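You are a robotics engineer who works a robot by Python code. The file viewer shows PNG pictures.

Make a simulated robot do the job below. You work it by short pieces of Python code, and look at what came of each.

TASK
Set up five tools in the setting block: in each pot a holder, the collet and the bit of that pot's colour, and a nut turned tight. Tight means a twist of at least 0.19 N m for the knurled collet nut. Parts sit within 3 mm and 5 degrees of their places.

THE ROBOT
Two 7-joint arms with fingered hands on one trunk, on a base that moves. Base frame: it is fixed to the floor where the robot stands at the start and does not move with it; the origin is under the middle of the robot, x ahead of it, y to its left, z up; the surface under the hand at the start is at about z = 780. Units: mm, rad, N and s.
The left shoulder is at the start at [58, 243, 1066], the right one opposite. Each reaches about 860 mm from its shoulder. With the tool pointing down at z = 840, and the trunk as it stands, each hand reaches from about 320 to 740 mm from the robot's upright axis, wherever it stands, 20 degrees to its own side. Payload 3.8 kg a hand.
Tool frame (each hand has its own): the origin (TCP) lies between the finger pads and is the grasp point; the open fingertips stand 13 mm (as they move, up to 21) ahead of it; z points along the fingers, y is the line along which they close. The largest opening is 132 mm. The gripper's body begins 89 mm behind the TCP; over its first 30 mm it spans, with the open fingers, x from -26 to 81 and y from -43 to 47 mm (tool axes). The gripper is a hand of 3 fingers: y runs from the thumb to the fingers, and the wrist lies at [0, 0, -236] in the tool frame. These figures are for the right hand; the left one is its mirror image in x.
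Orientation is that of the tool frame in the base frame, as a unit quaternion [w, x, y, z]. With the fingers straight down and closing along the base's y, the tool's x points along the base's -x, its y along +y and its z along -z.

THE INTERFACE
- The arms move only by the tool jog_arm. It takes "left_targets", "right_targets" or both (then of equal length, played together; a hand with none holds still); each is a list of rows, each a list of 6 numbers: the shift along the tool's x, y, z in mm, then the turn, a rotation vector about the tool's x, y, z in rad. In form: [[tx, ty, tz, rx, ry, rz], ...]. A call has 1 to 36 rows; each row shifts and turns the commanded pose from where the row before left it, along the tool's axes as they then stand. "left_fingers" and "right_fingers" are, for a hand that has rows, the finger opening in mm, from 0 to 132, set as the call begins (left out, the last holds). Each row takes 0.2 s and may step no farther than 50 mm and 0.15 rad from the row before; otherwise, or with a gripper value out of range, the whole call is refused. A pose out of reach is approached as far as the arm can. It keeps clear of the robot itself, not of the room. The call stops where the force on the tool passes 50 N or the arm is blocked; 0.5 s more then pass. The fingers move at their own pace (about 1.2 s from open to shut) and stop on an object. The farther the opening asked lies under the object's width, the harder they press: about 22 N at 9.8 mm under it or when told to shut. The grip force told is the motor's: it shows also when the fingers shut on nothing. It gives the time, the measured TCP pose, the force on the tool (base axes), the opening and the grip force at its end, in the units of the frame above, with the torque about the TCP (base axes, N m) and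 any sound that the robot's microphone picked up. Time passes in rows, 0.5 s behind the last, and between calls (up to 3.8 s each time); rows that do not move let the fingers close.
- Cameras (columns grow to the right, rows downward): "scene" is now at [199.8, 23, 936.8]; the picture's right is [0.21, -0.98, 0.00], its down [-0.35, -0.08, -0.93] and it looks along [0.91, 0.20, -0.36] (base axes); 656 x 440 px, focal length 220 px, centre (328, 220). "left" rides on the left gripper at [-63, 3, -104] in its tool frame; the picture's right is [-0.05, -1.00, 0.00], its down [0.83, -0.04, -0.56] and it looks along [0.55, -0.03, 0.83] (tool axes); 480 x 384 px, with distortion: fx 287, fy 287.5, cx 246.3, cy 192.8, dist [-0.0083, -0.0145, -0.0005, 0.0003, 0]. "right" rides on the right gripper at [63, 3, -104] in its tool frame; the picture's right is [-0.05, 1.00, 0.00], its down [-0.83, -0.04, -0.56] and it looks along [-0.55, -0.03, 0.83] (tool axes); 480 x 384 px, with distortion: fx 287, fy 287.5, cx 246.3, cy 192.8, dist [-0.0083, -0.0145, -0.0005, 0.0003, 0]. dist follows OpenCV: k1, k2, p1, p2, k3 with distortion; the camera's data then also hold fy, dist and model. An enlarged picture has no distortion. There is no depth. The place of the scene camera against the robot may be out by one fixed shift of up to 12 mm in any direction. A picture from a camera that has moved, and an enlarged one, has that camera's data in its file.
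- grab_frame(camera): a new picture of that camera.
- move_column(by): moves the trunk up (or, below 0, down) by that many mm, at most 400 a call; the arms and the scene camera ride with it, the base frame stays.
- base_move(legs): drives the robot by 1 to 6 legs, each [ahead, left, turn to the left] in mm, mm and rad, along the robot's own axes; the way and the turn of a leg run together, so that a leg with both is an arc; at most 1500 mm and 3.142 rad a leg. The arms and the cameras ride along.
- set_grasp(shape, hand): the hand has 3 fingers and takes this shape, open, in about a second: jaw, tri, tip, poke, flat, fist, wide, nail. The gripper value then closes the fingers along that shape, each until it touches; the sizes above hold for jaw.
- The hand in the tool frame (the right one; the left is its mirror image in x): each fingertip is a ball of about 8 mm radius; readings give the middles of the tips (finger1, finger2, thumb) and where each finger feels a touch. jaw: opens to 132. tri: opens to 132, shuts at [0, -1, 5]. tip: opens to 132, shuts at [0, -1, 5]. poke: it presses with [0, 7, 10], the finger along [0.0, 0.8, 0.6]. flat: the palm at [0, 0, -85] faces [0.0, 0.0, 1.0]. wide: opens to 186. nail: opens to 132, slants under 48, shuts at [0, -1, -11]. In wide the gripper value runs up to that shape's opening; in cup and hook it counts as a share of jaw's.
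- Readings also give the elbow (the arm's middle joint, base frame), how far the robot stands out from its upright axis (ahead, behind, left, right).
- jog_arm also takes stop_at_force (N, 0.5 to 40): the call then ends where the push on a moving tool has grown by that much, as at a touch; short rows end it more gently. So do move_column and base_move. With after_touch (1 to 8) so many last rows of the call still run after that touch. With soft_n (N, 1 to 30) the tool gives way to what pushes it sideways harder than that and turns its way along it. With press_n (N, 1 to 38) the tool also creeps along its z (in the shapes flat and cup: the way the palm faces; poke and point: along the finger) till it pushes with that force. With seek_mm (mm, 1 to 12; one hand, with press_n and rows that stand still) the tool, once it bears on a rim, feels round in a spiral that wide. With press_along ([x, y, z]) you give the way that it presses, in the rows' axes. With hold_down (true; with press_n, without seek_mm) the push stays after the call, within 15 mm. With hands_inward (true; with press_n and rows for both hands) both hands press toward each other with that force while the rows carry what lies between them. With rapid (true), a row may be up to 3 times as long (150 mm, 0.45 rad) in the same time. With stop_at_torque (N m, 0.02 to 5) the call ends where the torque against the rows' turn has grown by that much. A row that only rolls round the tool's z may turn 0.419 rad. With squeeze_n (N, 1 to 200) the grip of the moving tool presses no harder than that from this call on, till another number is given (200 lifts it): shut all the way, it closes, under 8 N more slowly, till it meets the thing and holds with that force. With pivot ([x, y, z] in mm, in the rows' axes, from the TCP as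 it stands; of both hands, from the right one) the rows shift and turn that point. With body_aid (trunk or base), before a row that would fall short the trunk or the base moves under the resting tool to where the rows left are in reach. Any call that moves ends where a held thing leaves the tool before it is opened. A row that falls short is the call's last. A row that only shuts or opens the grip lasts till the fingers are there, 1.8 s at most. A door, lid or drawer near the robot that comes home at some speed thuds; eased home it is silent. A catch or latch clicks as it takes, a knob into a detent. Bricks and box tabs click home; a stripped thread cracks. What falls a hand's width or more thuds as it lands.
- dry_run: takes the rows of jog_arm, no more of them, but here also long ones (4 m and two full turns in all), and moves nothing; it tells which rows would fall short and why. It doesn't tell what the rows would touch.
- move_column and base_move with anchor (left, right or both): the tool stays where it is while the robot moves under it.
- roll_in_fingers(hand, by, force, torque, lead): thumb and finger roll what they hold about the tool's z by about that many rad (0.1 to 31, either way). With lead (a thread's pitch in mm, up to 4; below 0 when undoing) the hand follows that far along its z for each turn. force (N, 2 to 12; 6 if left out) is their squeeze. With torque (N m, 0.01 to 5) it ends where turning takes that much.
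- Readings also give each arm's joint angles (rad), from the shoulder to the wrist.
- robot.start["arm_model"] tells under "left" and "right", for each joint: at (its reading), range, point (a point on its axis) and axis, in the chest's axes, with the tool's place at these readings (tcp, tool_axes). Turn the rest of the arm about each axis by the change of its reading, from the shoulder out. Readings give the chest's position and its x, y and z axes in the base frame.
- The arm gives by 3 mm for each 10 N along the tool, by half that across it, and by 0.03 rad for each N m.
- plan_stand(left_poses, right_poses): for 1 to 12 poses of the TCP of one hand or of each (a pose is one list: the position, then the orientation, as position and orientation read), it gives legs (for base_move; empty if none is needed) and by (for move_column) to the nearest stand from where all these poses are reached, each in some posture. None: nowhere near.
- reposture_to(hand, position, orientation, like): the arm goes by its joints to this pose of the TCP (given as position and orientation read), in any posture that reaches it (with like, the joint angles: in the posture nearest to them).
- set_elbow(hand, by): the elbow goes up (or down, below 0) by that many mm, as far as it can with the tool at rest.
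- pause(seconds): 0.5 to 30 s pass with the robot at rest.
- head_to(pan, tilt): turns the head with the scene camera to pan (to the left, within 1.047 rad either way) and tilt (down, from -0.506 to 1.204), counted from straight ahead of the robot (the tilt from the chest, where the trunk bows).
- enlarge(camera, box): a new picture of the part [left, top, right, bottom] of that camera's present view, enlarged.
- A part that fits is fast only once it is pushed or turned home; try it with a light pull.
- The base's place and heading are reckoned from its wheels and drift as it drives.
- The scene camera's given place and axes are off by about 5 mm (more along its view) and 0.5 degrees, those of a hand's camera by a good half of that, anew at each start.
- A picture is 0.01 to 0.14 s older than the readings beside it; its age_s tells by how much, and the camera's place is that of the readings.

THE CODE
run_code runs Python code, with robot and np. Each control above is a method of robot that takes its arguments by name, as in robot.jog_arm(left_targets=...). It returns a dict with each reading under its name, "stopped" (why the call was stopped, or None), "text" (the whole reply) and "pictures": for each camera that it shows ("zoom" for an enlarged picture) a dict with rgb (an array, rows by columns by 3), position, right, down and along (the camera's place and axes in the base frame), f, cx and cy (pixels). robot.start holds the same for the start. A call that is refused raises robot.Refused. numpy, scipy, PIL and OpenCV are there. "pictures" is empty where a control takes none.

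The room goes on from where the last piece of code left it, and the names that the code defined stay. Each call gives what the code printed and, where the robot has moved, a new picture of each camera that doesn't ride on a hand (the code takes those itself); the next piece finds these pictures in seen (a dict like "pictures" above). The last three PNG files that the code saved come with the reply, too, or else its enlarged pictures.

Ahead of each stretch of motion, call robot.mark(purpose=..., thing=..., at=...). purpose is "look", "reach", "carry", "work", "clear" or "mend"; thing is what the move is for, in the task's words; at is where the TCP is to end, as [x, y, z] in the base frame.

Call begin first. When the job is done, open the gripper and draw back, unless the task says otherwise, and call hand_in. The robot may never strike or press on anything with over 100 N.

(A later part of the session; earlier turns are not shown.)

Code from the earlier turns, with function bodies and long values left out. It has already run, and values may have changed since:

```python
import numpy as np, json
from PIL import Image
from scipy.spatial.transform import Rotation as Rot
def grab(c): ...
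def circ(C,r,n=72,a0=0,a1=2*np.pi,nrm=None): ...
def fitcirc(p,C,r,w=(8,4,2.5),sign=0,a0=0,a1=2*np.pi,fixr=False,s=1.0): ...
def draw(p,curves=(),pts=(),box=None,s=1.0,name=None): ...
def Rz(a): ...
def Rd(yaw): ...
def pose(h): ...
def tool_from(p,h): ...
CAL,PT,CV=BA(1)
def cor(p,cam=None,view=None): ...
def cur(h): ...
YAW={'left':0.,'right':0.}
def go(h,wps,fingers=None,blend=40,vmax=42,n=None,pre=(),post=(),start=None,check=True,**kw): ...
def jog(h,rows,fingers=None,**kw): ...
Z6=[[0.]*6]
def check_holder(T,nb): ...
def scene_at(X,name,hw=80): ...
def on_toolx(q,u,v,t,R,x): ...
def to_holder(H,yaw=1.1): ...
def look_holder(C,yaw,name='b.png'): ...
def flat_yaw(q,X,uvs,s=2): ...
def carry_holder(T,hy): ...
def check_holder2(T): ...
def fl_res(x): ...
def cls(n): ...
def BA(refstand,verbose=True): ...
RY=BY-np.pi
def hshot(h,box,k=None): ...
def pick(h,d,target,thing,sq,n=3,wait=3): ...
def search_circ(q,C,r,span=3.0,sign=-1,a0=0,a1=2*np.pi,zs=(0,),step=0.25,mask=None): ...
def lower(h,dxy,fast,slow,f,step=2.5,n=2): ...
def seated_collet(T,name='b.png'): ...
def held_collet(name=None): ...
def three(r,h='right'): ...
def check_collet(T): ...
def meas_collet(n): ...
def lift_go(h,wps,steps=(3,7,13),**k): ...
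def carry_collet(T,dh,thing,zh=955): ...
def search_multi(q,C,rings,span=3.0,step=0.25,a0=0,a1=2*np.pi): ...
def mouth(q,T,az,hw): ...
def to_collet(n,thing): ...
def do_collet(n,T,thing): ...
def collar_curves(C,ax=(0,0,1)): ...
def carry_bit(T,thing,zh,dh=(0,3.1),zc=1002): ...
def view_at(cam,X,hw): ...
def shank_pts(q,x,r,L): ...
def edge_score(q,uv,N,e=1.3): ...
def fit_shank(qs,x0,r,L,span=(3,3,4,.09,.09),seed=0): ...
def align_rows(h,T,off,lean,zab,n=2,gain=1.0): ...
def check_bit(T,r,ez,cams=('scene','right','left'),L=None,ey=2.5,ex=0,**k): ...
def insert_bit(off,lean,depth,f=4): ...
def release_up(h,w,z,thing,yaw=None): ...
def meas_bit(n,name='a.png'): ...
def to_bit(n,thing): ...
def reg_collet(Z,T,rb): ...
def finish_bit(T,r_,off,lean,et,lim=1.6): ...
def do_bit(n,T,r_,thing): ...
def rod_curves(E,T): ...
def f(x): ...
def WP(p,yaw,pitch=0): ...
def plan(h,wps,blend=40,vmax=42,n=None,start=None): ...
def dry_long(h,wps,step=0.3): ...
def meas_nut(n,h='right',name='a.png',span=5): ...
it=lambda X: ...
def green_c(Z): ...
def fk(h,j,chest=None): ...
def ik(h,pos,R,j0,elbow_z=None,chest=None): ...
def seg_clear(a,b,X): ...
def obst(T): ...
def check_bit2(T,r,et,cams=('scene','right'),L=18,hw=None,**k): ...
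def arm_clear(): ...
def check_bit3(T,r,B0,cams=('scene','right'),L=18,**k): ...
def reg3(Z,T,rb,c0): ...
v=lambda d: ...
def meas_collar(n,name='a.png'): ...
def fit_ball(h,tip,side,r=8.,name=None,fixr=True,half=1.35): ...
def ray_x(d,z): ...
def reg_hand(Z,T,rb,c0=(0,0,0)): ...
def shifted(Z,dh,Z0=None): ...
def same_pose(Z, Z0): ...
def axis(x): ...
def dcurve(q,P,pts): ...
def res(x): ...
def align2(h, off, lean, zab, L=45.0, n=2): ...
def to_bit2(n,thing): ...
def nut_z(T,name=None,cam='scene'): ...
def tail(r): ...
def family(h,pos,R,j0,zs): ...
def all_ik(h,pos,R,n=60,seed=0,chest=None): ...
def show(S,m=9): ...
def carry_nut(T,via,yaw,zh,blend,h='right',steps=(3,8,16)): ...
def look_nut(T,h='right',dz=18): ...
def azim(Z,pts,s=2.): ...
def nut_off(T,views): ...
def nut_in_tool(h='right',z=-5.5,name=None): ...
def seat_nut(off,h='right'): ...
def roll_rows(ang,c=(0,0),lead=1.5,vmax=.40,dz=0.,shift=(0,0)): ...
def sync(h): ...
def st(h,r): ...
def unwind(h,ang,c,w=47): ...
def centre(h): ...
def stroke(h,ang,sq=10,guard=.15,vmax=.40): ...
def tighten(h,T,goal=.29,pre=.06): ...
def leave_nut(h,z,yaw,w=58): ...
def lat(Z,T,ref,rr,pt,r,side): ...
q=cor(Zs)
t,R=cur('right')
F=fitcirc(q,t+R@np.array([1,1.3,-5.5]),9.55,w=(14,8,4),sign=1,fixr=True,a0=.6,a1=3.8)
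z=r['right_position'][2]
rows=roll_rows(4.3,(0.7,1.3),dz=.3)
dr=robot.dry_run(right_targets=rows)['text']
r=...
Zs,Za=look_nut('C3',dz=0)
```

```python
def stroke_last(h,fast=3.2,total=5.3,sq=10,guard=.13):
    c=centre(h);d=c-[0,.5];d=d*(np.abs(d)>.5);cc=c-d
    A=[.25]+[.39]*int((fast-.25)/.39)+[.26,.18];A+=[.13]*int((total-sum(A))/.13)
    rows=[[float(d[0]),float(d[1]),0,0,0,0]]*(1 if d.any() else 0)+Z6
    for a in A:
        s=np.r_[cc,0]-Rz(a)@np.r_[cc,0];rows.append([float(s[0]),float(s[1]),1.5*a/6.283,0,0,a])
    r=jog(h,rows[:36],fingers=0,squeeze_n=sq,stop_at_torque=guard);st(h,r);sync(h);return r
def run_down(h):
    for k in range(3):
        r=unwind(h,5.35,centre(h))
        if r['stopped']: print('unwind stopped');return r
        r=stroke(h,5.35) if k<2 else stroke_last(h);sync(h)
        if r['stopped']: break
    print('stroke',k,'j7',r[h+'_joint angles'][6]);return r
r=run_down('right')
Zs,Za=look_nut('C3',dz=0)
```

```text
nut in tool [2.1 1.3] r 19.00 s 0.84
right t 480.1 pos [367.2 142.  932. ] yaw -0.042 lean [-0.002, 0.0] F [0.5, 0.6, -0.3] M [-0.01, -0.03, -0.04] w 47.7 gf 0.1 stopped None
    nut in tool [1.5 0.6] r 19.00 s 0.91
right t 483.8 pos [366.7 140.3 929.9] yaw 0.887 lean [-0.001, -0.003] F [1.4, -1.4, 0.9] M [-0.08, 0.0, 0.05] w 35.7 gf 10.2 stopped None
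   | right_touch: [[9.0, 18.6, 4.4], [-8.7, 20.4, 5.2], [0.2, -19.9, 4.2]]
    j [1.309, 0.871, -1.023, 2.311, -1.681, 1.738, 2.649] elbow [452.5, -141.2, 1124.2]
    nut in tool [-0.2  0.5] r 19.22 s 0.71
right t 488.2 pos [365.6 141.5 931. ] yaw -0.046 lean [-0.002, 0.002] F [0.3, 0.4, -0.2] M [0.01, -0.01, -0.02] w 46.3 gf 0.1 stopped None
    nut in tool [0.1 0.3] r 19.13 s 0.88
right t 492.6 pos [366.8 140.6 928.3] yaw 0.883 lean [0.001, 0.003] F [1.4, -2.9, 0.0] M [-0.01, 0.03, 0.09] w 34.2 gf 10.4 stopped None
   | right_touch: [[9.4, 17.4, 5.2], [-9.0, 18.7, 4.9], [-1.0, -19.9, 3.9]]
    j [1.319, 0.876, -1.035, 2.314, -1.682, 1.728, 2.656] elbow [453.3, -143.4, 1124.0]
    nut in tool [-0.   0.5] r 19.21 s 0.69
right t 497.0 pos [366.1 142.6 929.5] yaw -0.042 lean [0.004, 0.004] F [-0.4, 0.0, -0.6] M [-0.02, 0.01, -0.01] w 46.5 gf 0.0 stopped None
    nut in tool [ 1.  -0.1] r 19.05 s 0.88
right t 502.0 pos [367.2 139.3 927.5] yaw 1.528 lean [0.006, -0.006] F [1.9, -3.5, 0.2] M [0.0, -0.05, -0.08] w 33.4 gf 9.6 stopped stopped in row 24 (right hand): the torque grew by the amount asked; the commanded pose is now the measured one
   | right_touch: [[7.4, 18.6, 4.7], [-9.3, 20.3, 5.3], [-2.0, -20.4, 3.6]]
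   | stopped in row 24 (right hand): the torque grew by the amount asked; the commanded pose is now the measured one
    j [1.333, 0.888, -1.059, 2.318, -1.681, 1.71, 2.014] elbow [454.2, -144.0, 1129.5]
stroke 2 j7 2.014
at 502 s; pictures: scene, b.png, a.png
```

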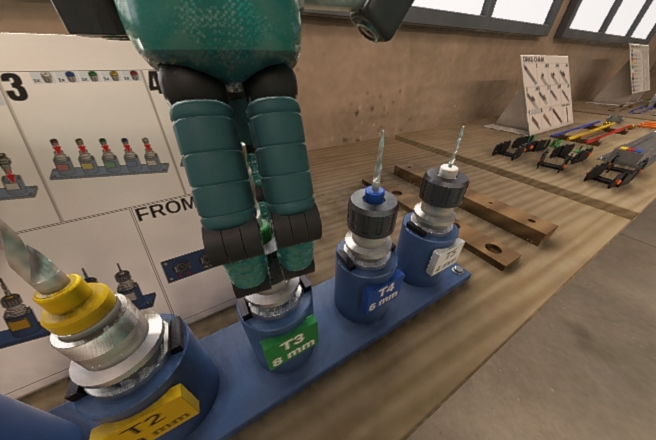

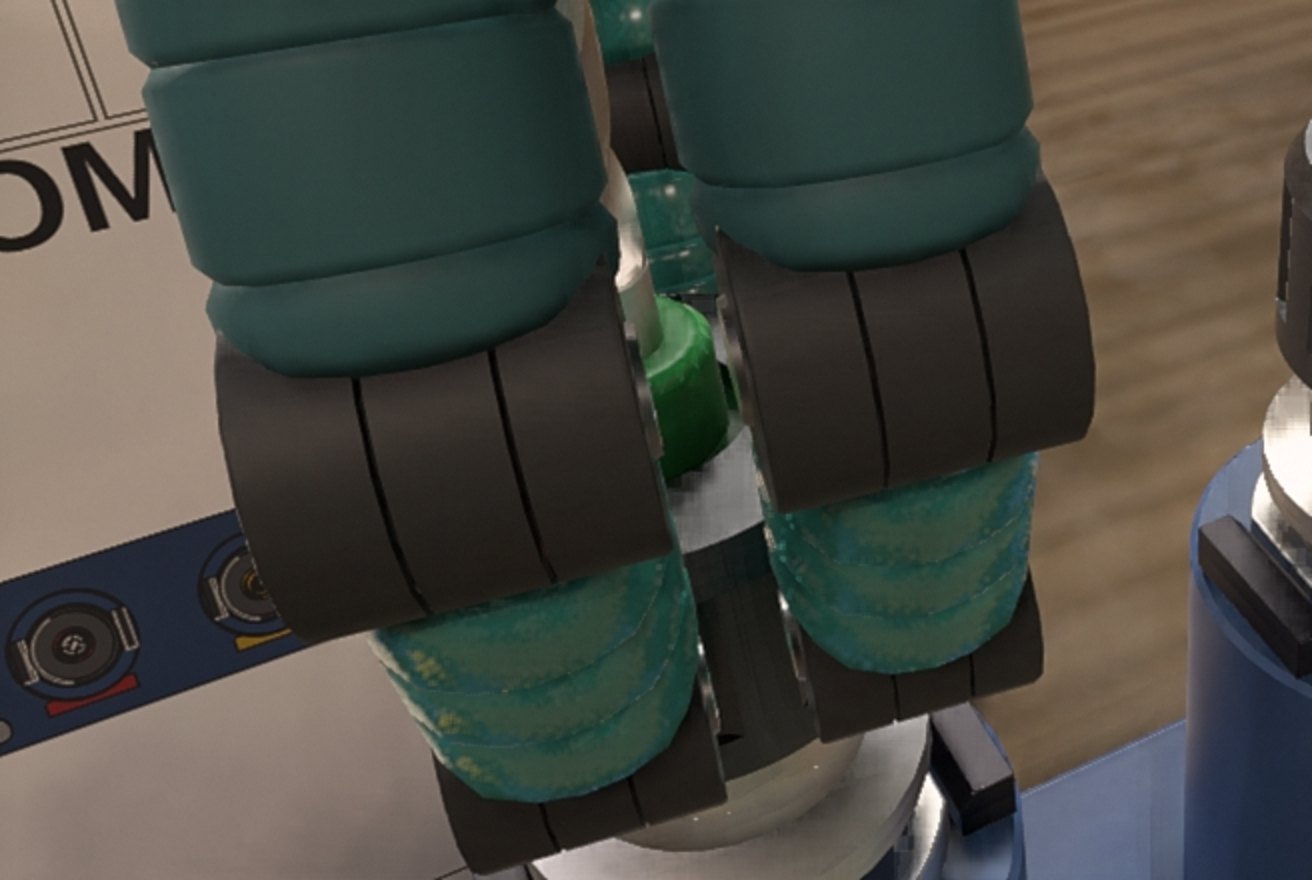

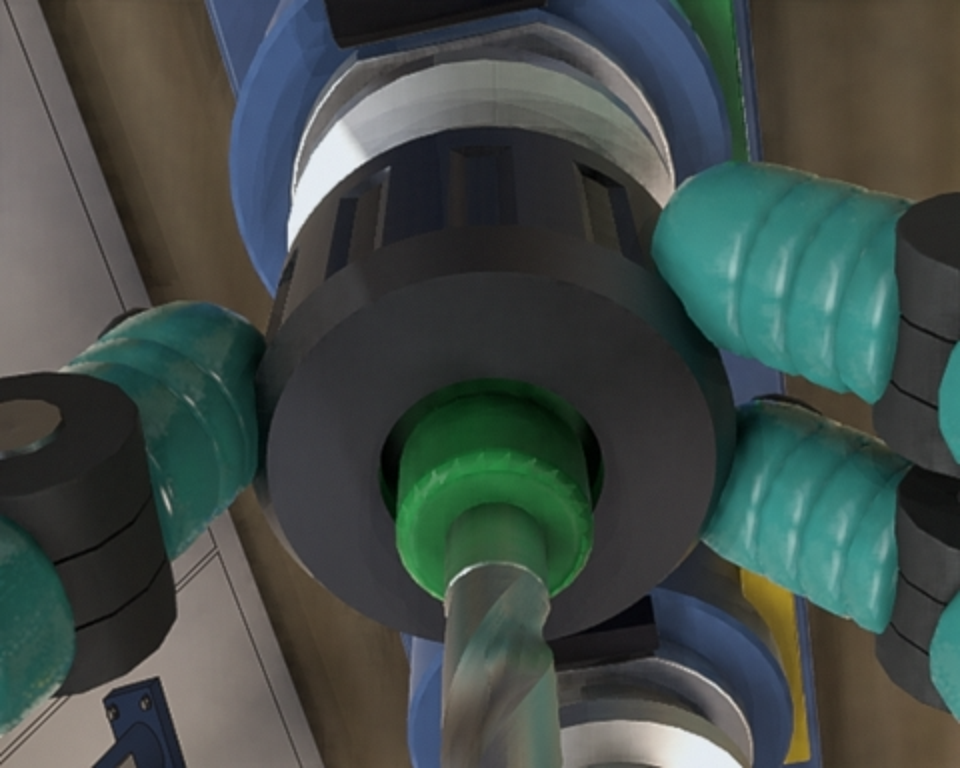

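```python
r=tighten('right','C3',pre=.04)
```

```text
right t 503.0 pos [367.  139.1 927.8] yaw 1.493 lean [0.008, -0.0] F [1.6, -2.4, -0.7] M [-0.05, -0.03, -0.01] w 32.3 gf 21.8 stopped None
   | right_touch: [[8.5, 18.5, 4.5], [-10.7, 21.2, 4.6], [-1.2, -19.3, 4.4]]
right t 505.7 pos [365.5 137.9 928.2] yaw 1.304 lean [0.006, -0.008] F [0.8, -3.8, -0.5] M [-0.01, -0.02, 0.16] w 32.0 gf 22.0 stopped stopped in row 6 (right hand): the torque grew by the amount asked; the commanded pose is now the measured one
   | right_touch: [[6.5, 18.2, 3.9], [-10.4, 20.4, 4.7], [-1.4, -19.6, 3.4]]
   | stopped in row 6 (right hand): the torque grew by the amount asked; the commanded pose is now the measured one
    start M -0.01, turned 0.189 j7 2.239 None
at 506 s; pictures: scene, c.png
```

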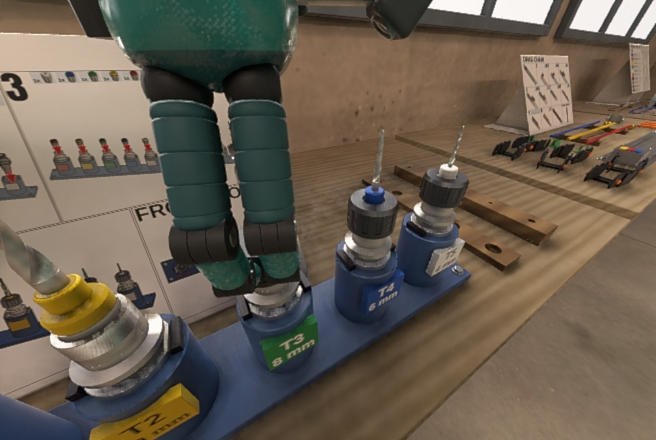

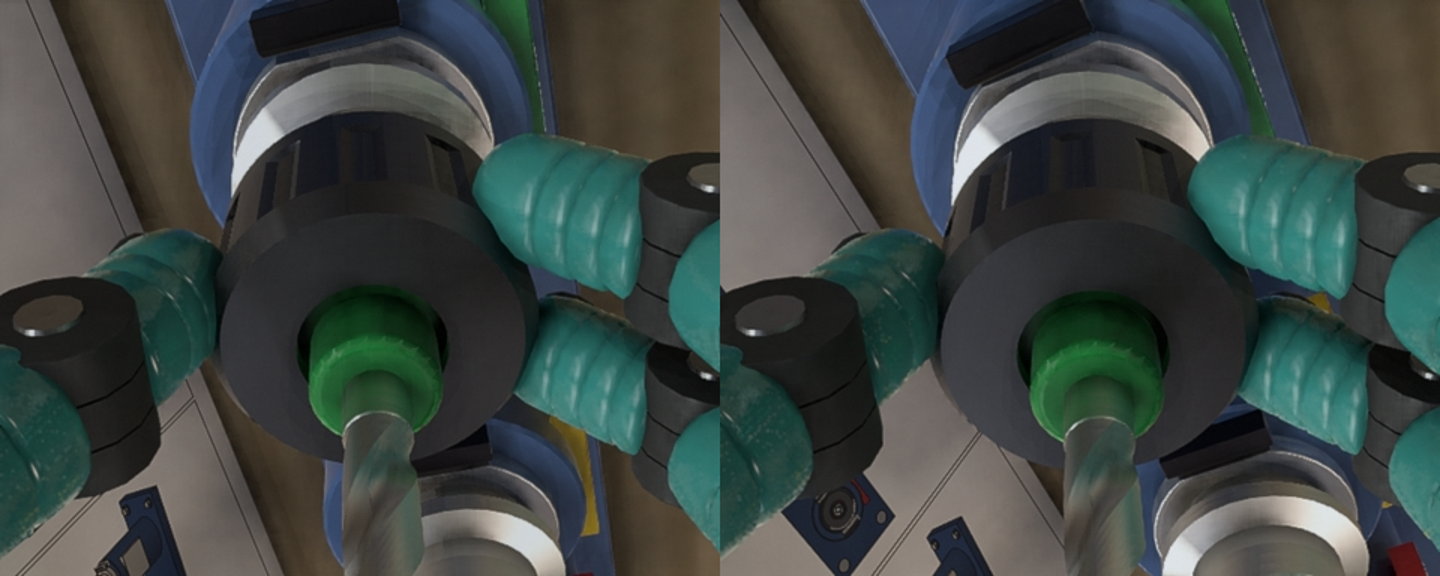

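```python
print(YAW)
EDGE=np.linspace([449,91,789],[597,109,1050],20);TOP=np.linspace([597,109,1050],[545,523,1050],30);SH=np.vstack([EDGE,TOP])
def sheet_clear(P,p,R):
    return min(seg_clear(P[3],P[5],X) for X in SH),min(seg_clear(P[5],p,X) for X in SH)
def LP(p,yaw,tilt):
    # lean about the pinch axis; positive tilt takes the wrist to the camera's side
    y=np.array([-np.sin(yaw),np.cos(yaw)]);return [p[0],p[1],p[2],yaw,-tilt*y[0],-tilt*y[1]]
def RW(w): return Rot.from_rotvec([w[4],w[5],0]).as_matrix()@Rd(w[3])
jn=np.array([1.2,.9,-1.1,1.0,-1.75,1.4,1.0])
for yaw in(-4.71,-5.0,-5.3):
  for tl in(0,.15,.25,.35):
    w=LP([698,100,805],yaw,tl);R=RW(w)
    j,e,P=ik('right',np.array(w[:3],float),R,jn,elbow_z=1090);print(yaw,tl,'err %.1f'%e,j.round(2),P[3].round(0),P[5].round(0),np.round(sheet_clear(P,np.array(w[:3]),R)))
```

```text
{'left': 1.69, 'right': np.float64(-4.978962847118012)}
-4.71 0 err 0.0 [ 1.32  0.62 -1.04  0.79 -1.85  1.43  0.7 ] [ 455.  -67. 1090.] [ 698.  100. 1041.] [ 65. 102.]
-4.71 0.15 err 0.0 [ 1.28  0.71 -1.04  0.87 -1.7   1.33  0.66] [ 453.  -99. 1090.] [ 698.   65. 1039.] [ 93. 111.]
-4.71 0.25 err 0.0 [ 1.26  0.76 -1.06  0.91 -1.6   1.26  0.61] [ 450. -117. 1090.] [ 698.   42. 1034.] [111. 123.]
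-4.71 0.35 err 0.0 [ 1.24  0.81 -1.07  0.92 -1.47  1.18  0.55] [ 448. -132. 1090.] [ 698.   19. 1027.] [130. 137.]
-5.0 0 err 0.0 [ 1.32  0.62 -1.03  0.79 -1.85  1.43  0.99] [ 455.  -67. 1090.] [ 698.  100. 1041.] [ 65. 102.]
-5.0 0.15 err 0.0 [ 1.27  0.75 -1.06  0.96 -1.73  1.29  1.01] [ 452. -110. 1090.] [ 688.   66. 1039.] [ 89. 101.]
-5.0 0.25 err 0.0 [ 1.23  0.81 -1.07  1.03 -1.66  1.19  1.  ] [ 447. -133. 1090.] [ 681.   44. 1034.] [103. 108.]
-5.0 0.35 err 0.0 [ 1.2   0.87 -1.08  1.09 -1.58  1.08  0.97] [ 442. -154. 1090.] [ 675.   22. 1027.] [118. 119.]
-5.3 0 err 0.0 [ 1.32  0.62 -1.03  0.79 -1.85  1.43  1.29] [ 455.  -67. 1090.] [ 698.  100. 1041.] [ 65. 102.]
-5.3 0.15 err 0.0 [ 1.26  0.76 -1.07  1.02 -1.78  1.27  1.36] [ 451. -116. 1090.] [ 678.   71. 1039.] [81. 91.]
-5.3 0.25 err 0.0 [ 1.22  0.84 -1.08  1.13 -1.75  1.16  1.39] [ 445. -143. 1090.] [ 666.   51. 1034.] [89. 91.]
-5.3 0.35 err 0.0 [ 1.18  0.9  -1.09  1.23 -1.73  1.03  1.41] [ 438. -166. 1090.] [ 653.   33. 1027.] [97. 97.]
at 506 s; pictures: none, as the robot has not moved
```

```python
r=leave_nut('right',1016,-4.8)
Y3=-4.71;TL=.17;R3=RW(LP([0,0,0],Y3,TL));Gp=PT['n3']-[0,0,9.5]-R3@np.array([0,.6,5.])
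robot.mark(purpose='reach',thing='nut',at=[float(v) for v in Gp])
w=[LP([470,40,1018],Y3,.05),LP([640,10,985],Y3,TL),LP([Gp[0],Gp[1]-22,905],Y3,TL),LP(Gp-R3[:,2]*34,Y3,TL)]
rows,X=plan('right',w,blend=[50,50,25],vmax=42);j=np.array(r['right_joint angles'])
for x_ in X:
    R=RW(x_);j,e,P=ik('right',x_[:3],R,j);print(x_[:3].round(0),'e %.1f'%e,P[3].round(0),np.round(sheet_clear(P,x_[:3],R)))
print(robot.dry_run(right_targets=rows)['text'][:400])
```

```text
right t 508.0 pos [ 365.3  139.1 1016. ] yaw 1.475 lean [0.007, -0.007] F [0.4, -0.2, 0.3] M [-0.01, -0.02, 0.01] w 58.0 gf 0.1 stopped None
[ 378.  128. 1016.] e 0.0 [ 456. -154. 1193.] [276. 176.]
[ 406.  101. 1017.] e 0.0 [ 442. -193. 1193.] [275. 150.]
[ 434.   75. 1017.] e 0.0 [ 425. -226. 1195.] [265. 129.]
[ 464.   51. 1016.] e 0.0 [ 410. -249. 1197.] [252. 112.]
[ 499.   36. 1012.] e 0.0 [ 403. -259. 1195.] [238.  95.]
[ 537.   28. 1005.] e 0.0 [ 404. -258. 1190.] [225.  82.]
[574.  22. 998.] e 0.0 [ 409. -252. 1184.] [218.  84.]
[611.  17. 989.] e 0.0 [ 416. -241. 1177.] [215.  99.]
[645.  23. 972.] e 0.0 [ 429. -219. 1166.] [205. 109.]
[668.  42. 947.] e 0.0 [ 441. -192. 1153.] [183. 110.]
[686.  63. 922.] e 0.0 [ 451. -161. 1141.] [161. 112.]
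[698.  81. 890.] e 0.0 [ 456. -135. 1127.] [136. 115.]
[699.  90. 852.] e 0.0 [ 455. -121. 1109.] [113. 114.]
[699.  93. 839.] e 0.0 [ 454. -116. 1103.] [107. 114.]
every row is in reach
right fingertips at the last pose, as now bent (base frame): [[663.0, 80.0, 832.0], [664.0, 104.0, 836.0], [739.0, 92.0, 835.0]]
at 508 s; pictures: scene
```

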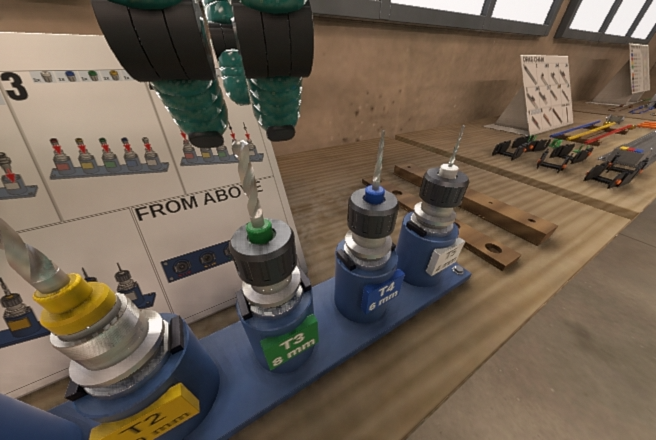

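```python
r=go('right',w,blend=[50,50,25],vmax=42);st('right',r)
P=fk('right',np.array(r['right_joint angles']))[2];print(np.round(sheet_clear(P,*pose('right'))))
d=meas_nut('n3')
Image.fromarray(grab('right')['rgb']).resize((960,768)).save('b.png')
```

```text
right t 511.3 pos [699.6  91.1 837.8] yaw 1.572 lean [-0.003, 0.172] F [-0.2, 0.9, 0.0] M [0.0, 0.03, 0.01] w 58.0 gf 0.1 stopped None
    j [1.288, 0.771, -0.983, 0.942, -1.7, 1.389, 0.668] elbow [454.7, -115.0, 1102.6]
[108. 116.]
nut [697.12  99.82 810.32] [-0.88 -0.25  0.  ] r 9.54 score 0.91 in tool [-1.03  3.12 28.69] [-0.09  3.09 26.7 ]
at 511 s; pictures: scene, a.png, b.png
```

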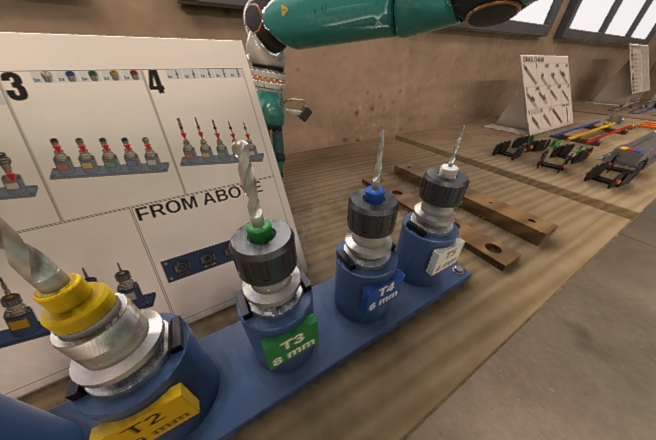

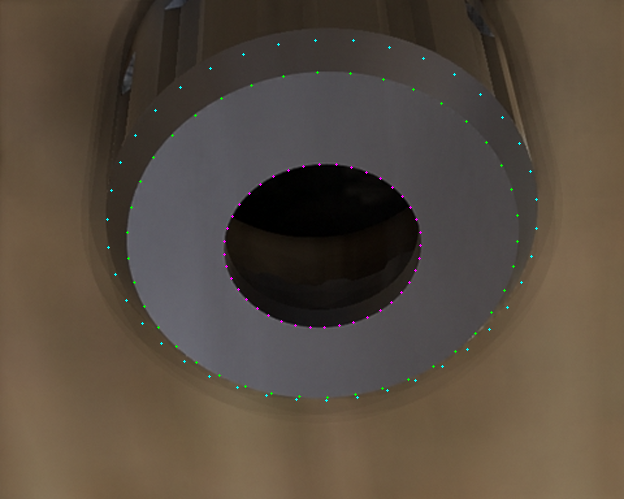

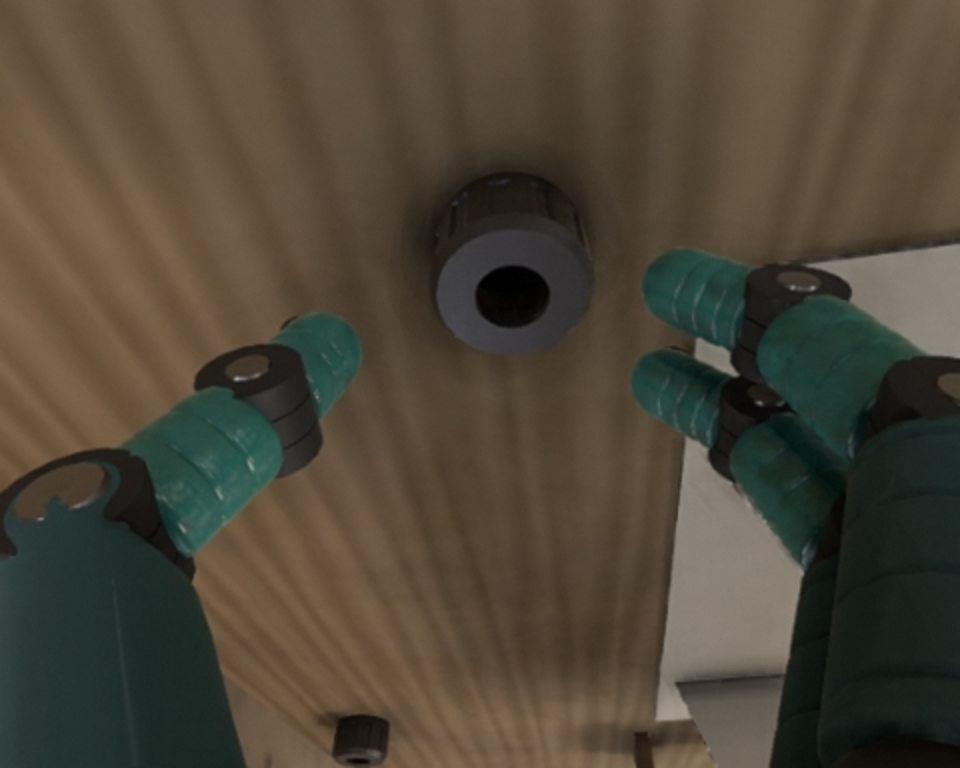

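```python
Z5=view_at('right',PT['n5'],40);q=cor(Z5);draw(q,[circ(PT['n5'],9.55,30),circ(PT['n5'],18.9,40),circ(PT['n5']-[0,0,28.5],21,40)],s=1.5,name='c.png')
r=pick('right',[-1.3,3.12,28.5],[-1.7,0.6,-4.9],'nut',10,n=3,wait=4);print(three(r))
P=fk('right',np.array(r['right_joint angles']))[2];print(np.round(sheet_clear(P,*pose('right'))))
RP=cur('right')[1];print(RP)
Image.fromarray(grab('right')['rgb']).resize((960,768)).save('b.png')
```

```text
right t 512.3 pos [696.9  96.6 805.9] yaw 1.572 lean [-0.003, 0.172] F [-0.3, -0.6, -0.3] M [0.01, -0.01, 0.03] w 58.0 gf 0.2 stopped None
right t 514.2 pos [697.3  96.7 806.3] yaw 1.572 lean [-0.003, 0.172] F [0.4, -0.1, -0.1] M [0.02, -0.01, -0.01] w 33.5 gf 7.1 stopped None
   | right_touch: [[9.2, 18.6, 5.9], [-10.1, 19.2, 4.2], [-1.1, -19.5, 5.0]]
[[11.5, 23.6, 4.8], [-11.5, 25.5, 5.6], [0.0, -27.3, 5.2]]
True
[ 99. 114.]
[[ 0.   -1.   -0.  ]
 [-0.99 -0.    0.17]
 [-0.17  0.   -0.99]]
at 514 s; pictures: scene, c.png, b.png
```

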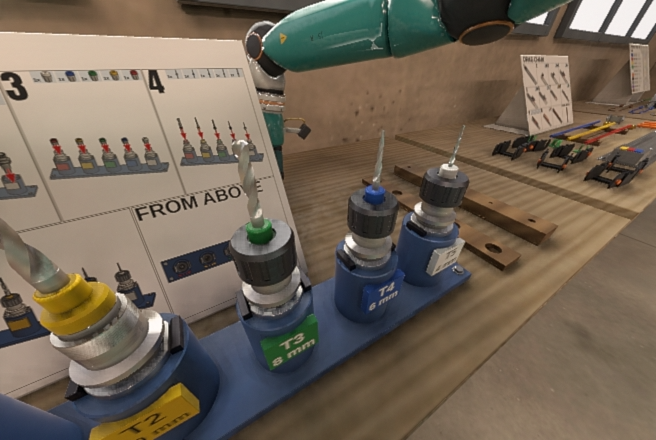

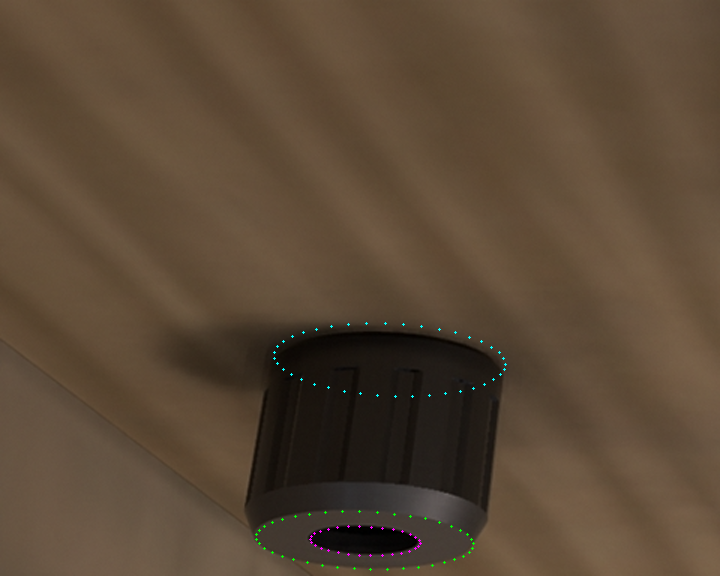

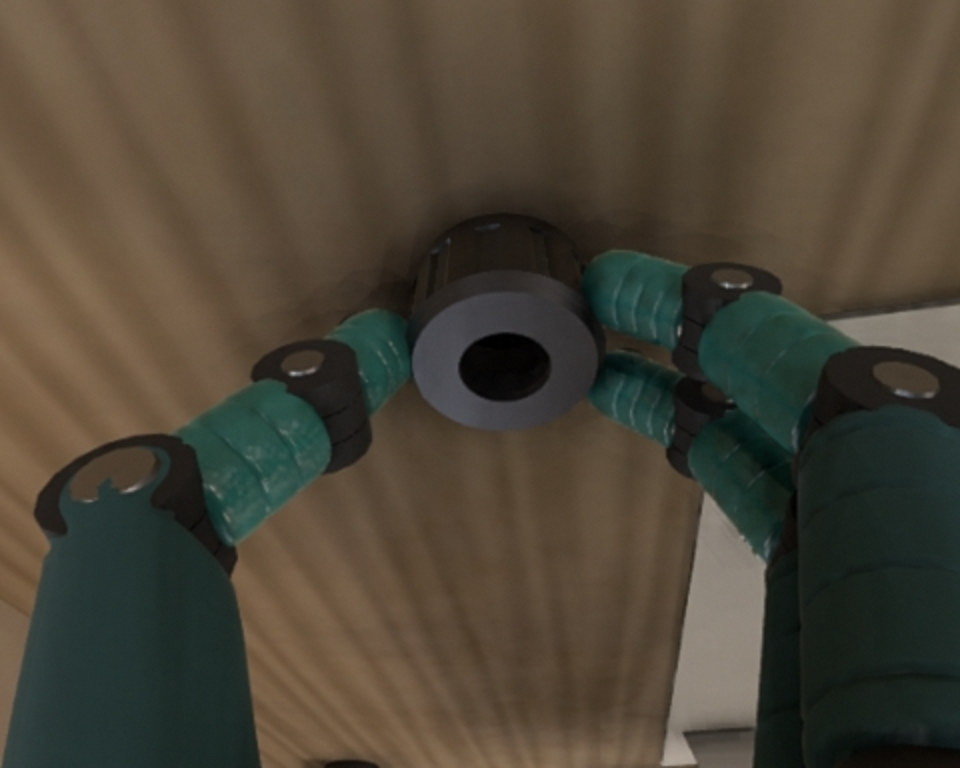

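```python
Gt=PT['C2']+[0,-3.1,0]
robot.mark(purpose='carry',thing='nut',at=[float(Gt[0]),float(Gt[1]),934.])
fw=lambda p0:[LP([p0[0]-3,p0[1]-25,905],Y3,TL),LP([635,5,1000],Y3,TL),LP([480,30,1048],Y3,TL),LP([Gt[0],Gt[1],1048],Y3,TL),LP([Gt[0],Gt[1],962],Y3,TL)]
r=lift_go('right',fw,steps=(3,8,16),blend=[30,50,50,10],vmax=42);st('right',r);print(r['right_fingertips'])
Zs,Za=look_nut('C2')
```

```text
right t 518.8 pos [355.1 235.9 961.4] yaw 1.572 lean [-0.002, 0.168] F [-0.5, 0.6, -1.6] M [-0.01, -0.02, 0.01] w 33.3 gf 9.5 stopped None
   | right_touch: [[9.1, 18.9, 4.9], [-10.6, 20.9, 4.8], [-0.4, -20.2, 3.8]]
    j [1.492, 0.731, -1.089, 2.197, -1.677, 1.566, 2.049] elbow [464.6, -76.8, 1152.6]
[[11.5, 23.6, 4.8], [-11.5, 25.5, 5.6], [-0.2, -26.4, 3.9]]
at 519 s; pictures: scene, b.png, a.png
```

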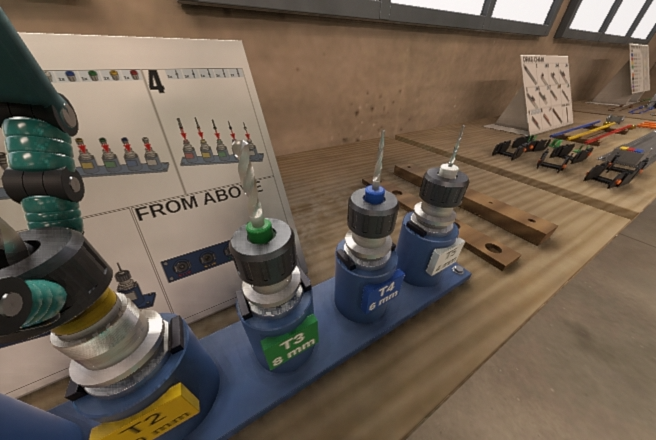

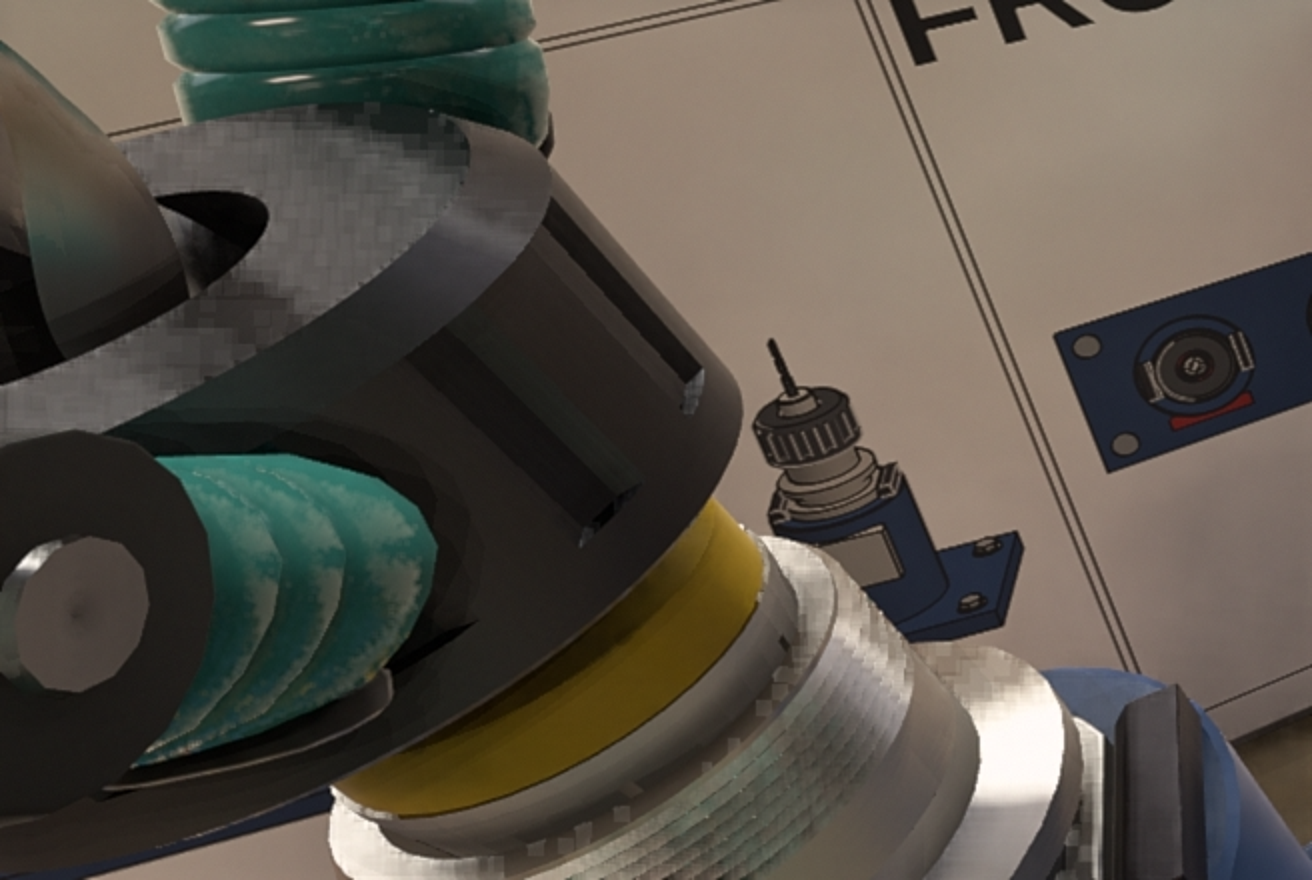

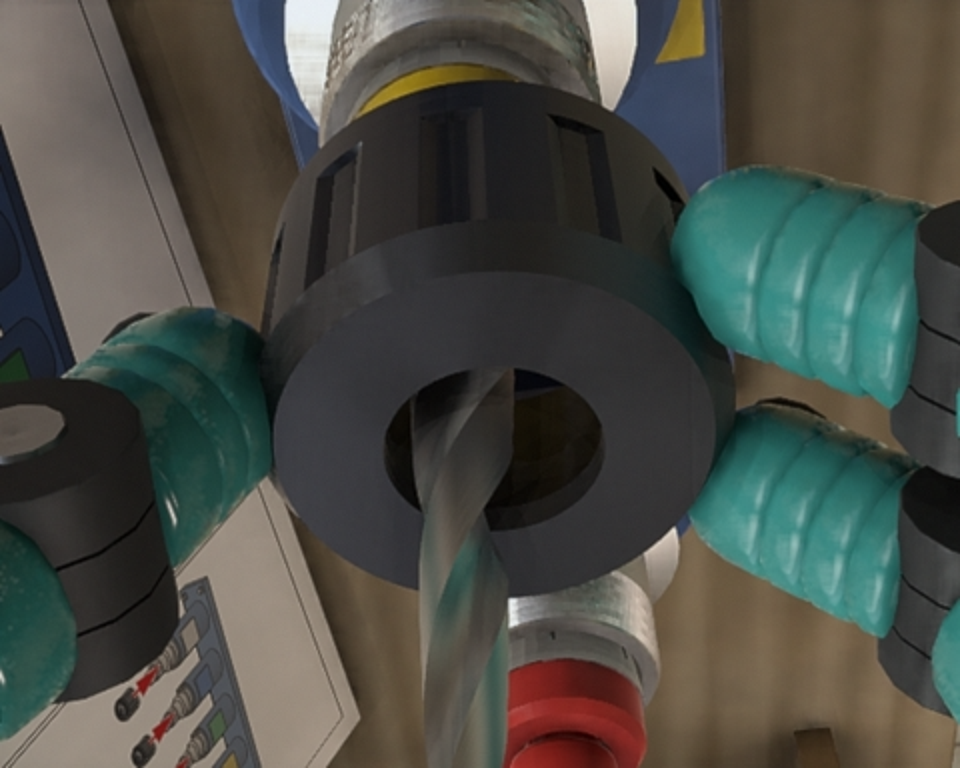

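```python
def az1(Z,pt):return azim(Z,[pt])[0]
o=cor(Zs)['position'];D=np.hypot(*(PT['C2']-o)[:2]);print(o,D)
for nm,pt,rr in(('thread',(868,598),15.9),('thread2',(965,705),15.9),('collet',(735,520),12.45),('nut top',(555,178),21),('nut bot',(728,372),21),('hole',(266,208),9.55)):
    Dn=D if 'nut' not in nm and nm!='hole' else D-2.7
    print(nm,'axis azimuth %.4f'%(az1(Zs,pt)+np.arcsin(rr/Dn)))
print('left thread %.4f'%(az1(Zs,(332,850))-np.arcsin(15.9/D)))
a0,oh=azim(Za,[(284,20),(637,25)]);Dh=np.hypot(*(PT['C2']-oh)[:2])
for pts in([(385,447),(605,449)],[(272,440),(716,440)]):print('hand lateral',Dh*(azim(Za,pts)[0]-a0),-np.sin(a0),np.cos(a0))
print('bit',Dh*(azim(Za,[(412,400),(514,400)])[0]-a0))
t,R=cur('right');Zh=view_at('right',t,80);qh=cor(Zh);t,R=tool_from(Zh,'right');C0=t+R@np.array([-2.2,.3,-4.5])
C,s=search_multi(qh,C0,[(9.55,0,0),(18.9,0,0)],span=4,step=.25);print('nut top',C,'in tool',R.T@(C-t),s)
draw(qh,[circ(C,9.55,40),circ(C,18.9,40),circ(C-[0,0,3],21,40),circ(C-[0,0,28],21,40)],s=1.8,name='a.png')
```

```text
[ 246.72  147.65 1027.01] 142.5805670340672
thread axis azimuth 0.6834
thread2 axis azimuth 0.6819
collet axis azimuth 0.6806
nut top axis azimuth 0.7074
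nut bot axis azimuth 0.7042
hole axis azimuth 0.7071
left thread 0.6759
hand lateral 2.508251096406026 -0.9992552561409843 0.038586695564867
hand lateral 2.3139059944603964 -0.9992552561409843 0.038586695564867
bit -0.12494289707288274
nut top [354.17 238.71 966.76] in tool [-1.71  0.8  -4.58] 0.78179973
at 519 s; pictures: a.png
```

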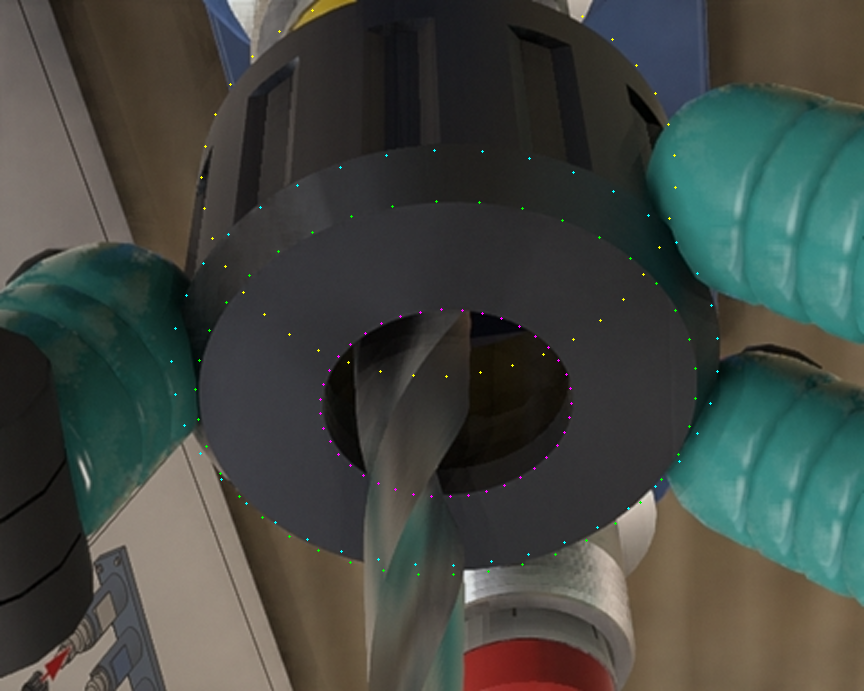

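```python
R=cur('right')[1];v=lambda d:np.r_[R.T@np.array(d,float),0,0,0].tolist()
r=jog('right',[v([2.4,-1.8,-3]),v([0,0,-6]),v([0,0,-5])],stop_at_force=3)
Zs,Za=look_nut('C2',dz=2)
```

```text
right t 519.9 pos [356.7 234.2 946.4] yaw 1.572 lean [-0.002, 0.168] F [0.4, -0.1, -2.0] M [0.02, -0.01, 0.01] w 33.3 gf 9.8 stopped None
   | right_touch: [[8.7, 17.8, 5.2], [-11.0, 21.1, 4.4], [-0.6, -20.1, 3.6]]
at 520 s; pictures: scene, b.png, a.png
```

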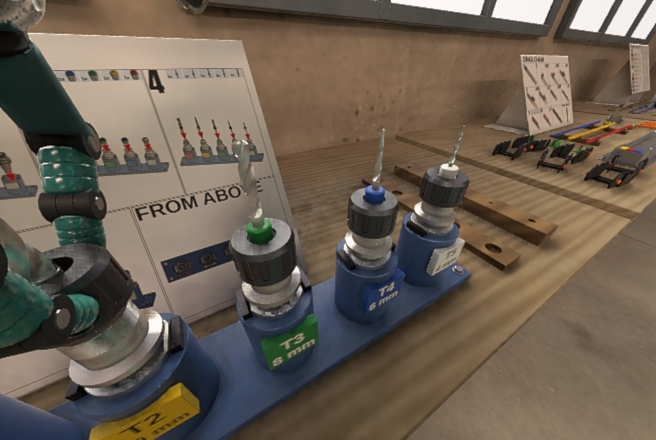

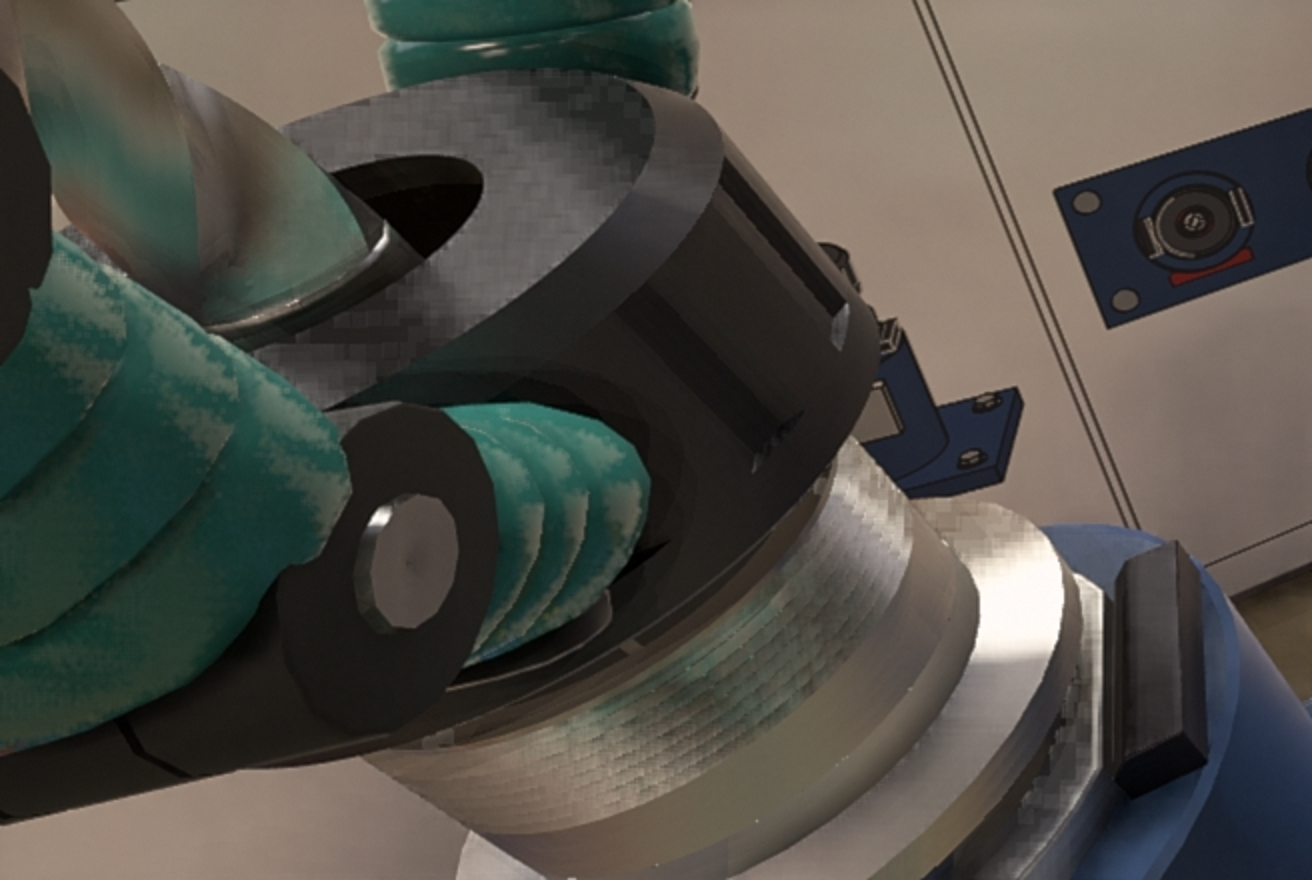

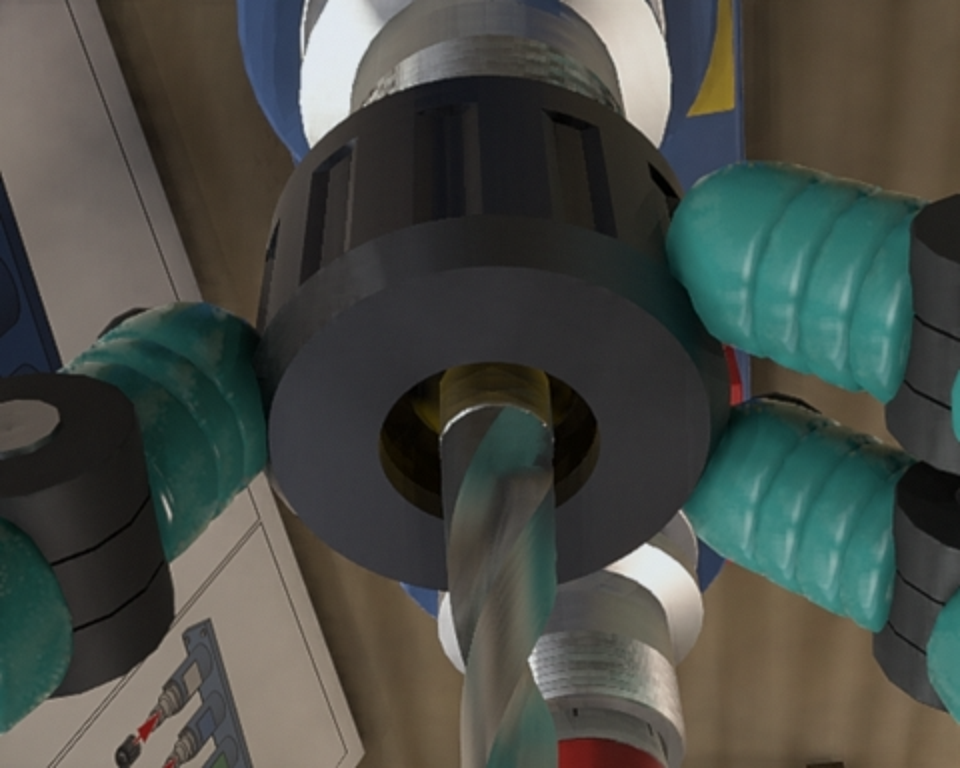

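```python
o=cor(Zs)['position'];D=np.hypot(*(PT['C2']-o)[:2])
for nm,pt,rr in(('thread',(880,468),15.9),('thread2',(965,562),15.9),('nut top',(730,137),21),('nut bot',(866,305),21),('hole',(481,178),9.55),('shank',(405,238),4.9)):
    print(nm,'lateral %.2f'%(D*(az1(Zs,pt)+np.arcsin(rr/D)-.68)))
print('left thread %.2f'%(D*(az1(Zs,(400,782))-np.arcsin(15.9/D)-.68)))
a0,oh=azim(Za,[(300,85),(671,88)]);Dh=np.hypot(*(PT['C2']-oh)[:2])
for pts in([(380,440),(599,442)],[(268,435),(711,435)],[(440,435),(553,435)]):print('hand lateral',Dh*(azim(Za,pts)[0]-a0))
```

```text
thread lateral 0.52
thread2 lateral 0.34
nut top lateral -0.53
nut bot lateral -0.67
hole lateral 0.07
shank lateral 0.34
left thread 0.68
hand lateral -0.8111671099582941
hand lateral -0.9325723347077209
hand lateral -0.13451624615494573
at 520 s; pictures: none, as the robot has not moved
```

```python
R=cur('right')[1]
r=jog('right',[v([-.7,.25,-2])]+[v([0,0,-2.5])]*7,stop_at_force=3);st('right',r)
Zs,Za=look_nut('C2',dz=0)
```

```text
right t 521.9 pos [357.1 234.7 935.2] yaw 1.572 lean [-0.002, 0.168] F [0.4, -0.1, -0.9] M [-0.01, 0.0, -0.01] w 34.1 gf 10.5 stopped stopped in row 8 (right hand): the force on the tool changed by as much as was asked; the commanded pose now lies on the row's line, as far along as the tool got
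   | right_touch: [[9.3, 17.9, 5.1], [-11.1, 20.6, 4.2], [-1.3, -20.0, 4.2]]
   | stopped in row 8 (right hand): the force on the tool changed by as much as was asked; the commanded pose now lies on the row's line, as far along as the tool got
    j [1.442, 0.73, -1.129, 2.199, -1.747, 1.538, 2.033] elbow [460.5, -83.8, 1136.3]
at 522 s; pictures: scene, b.png, a.png
```

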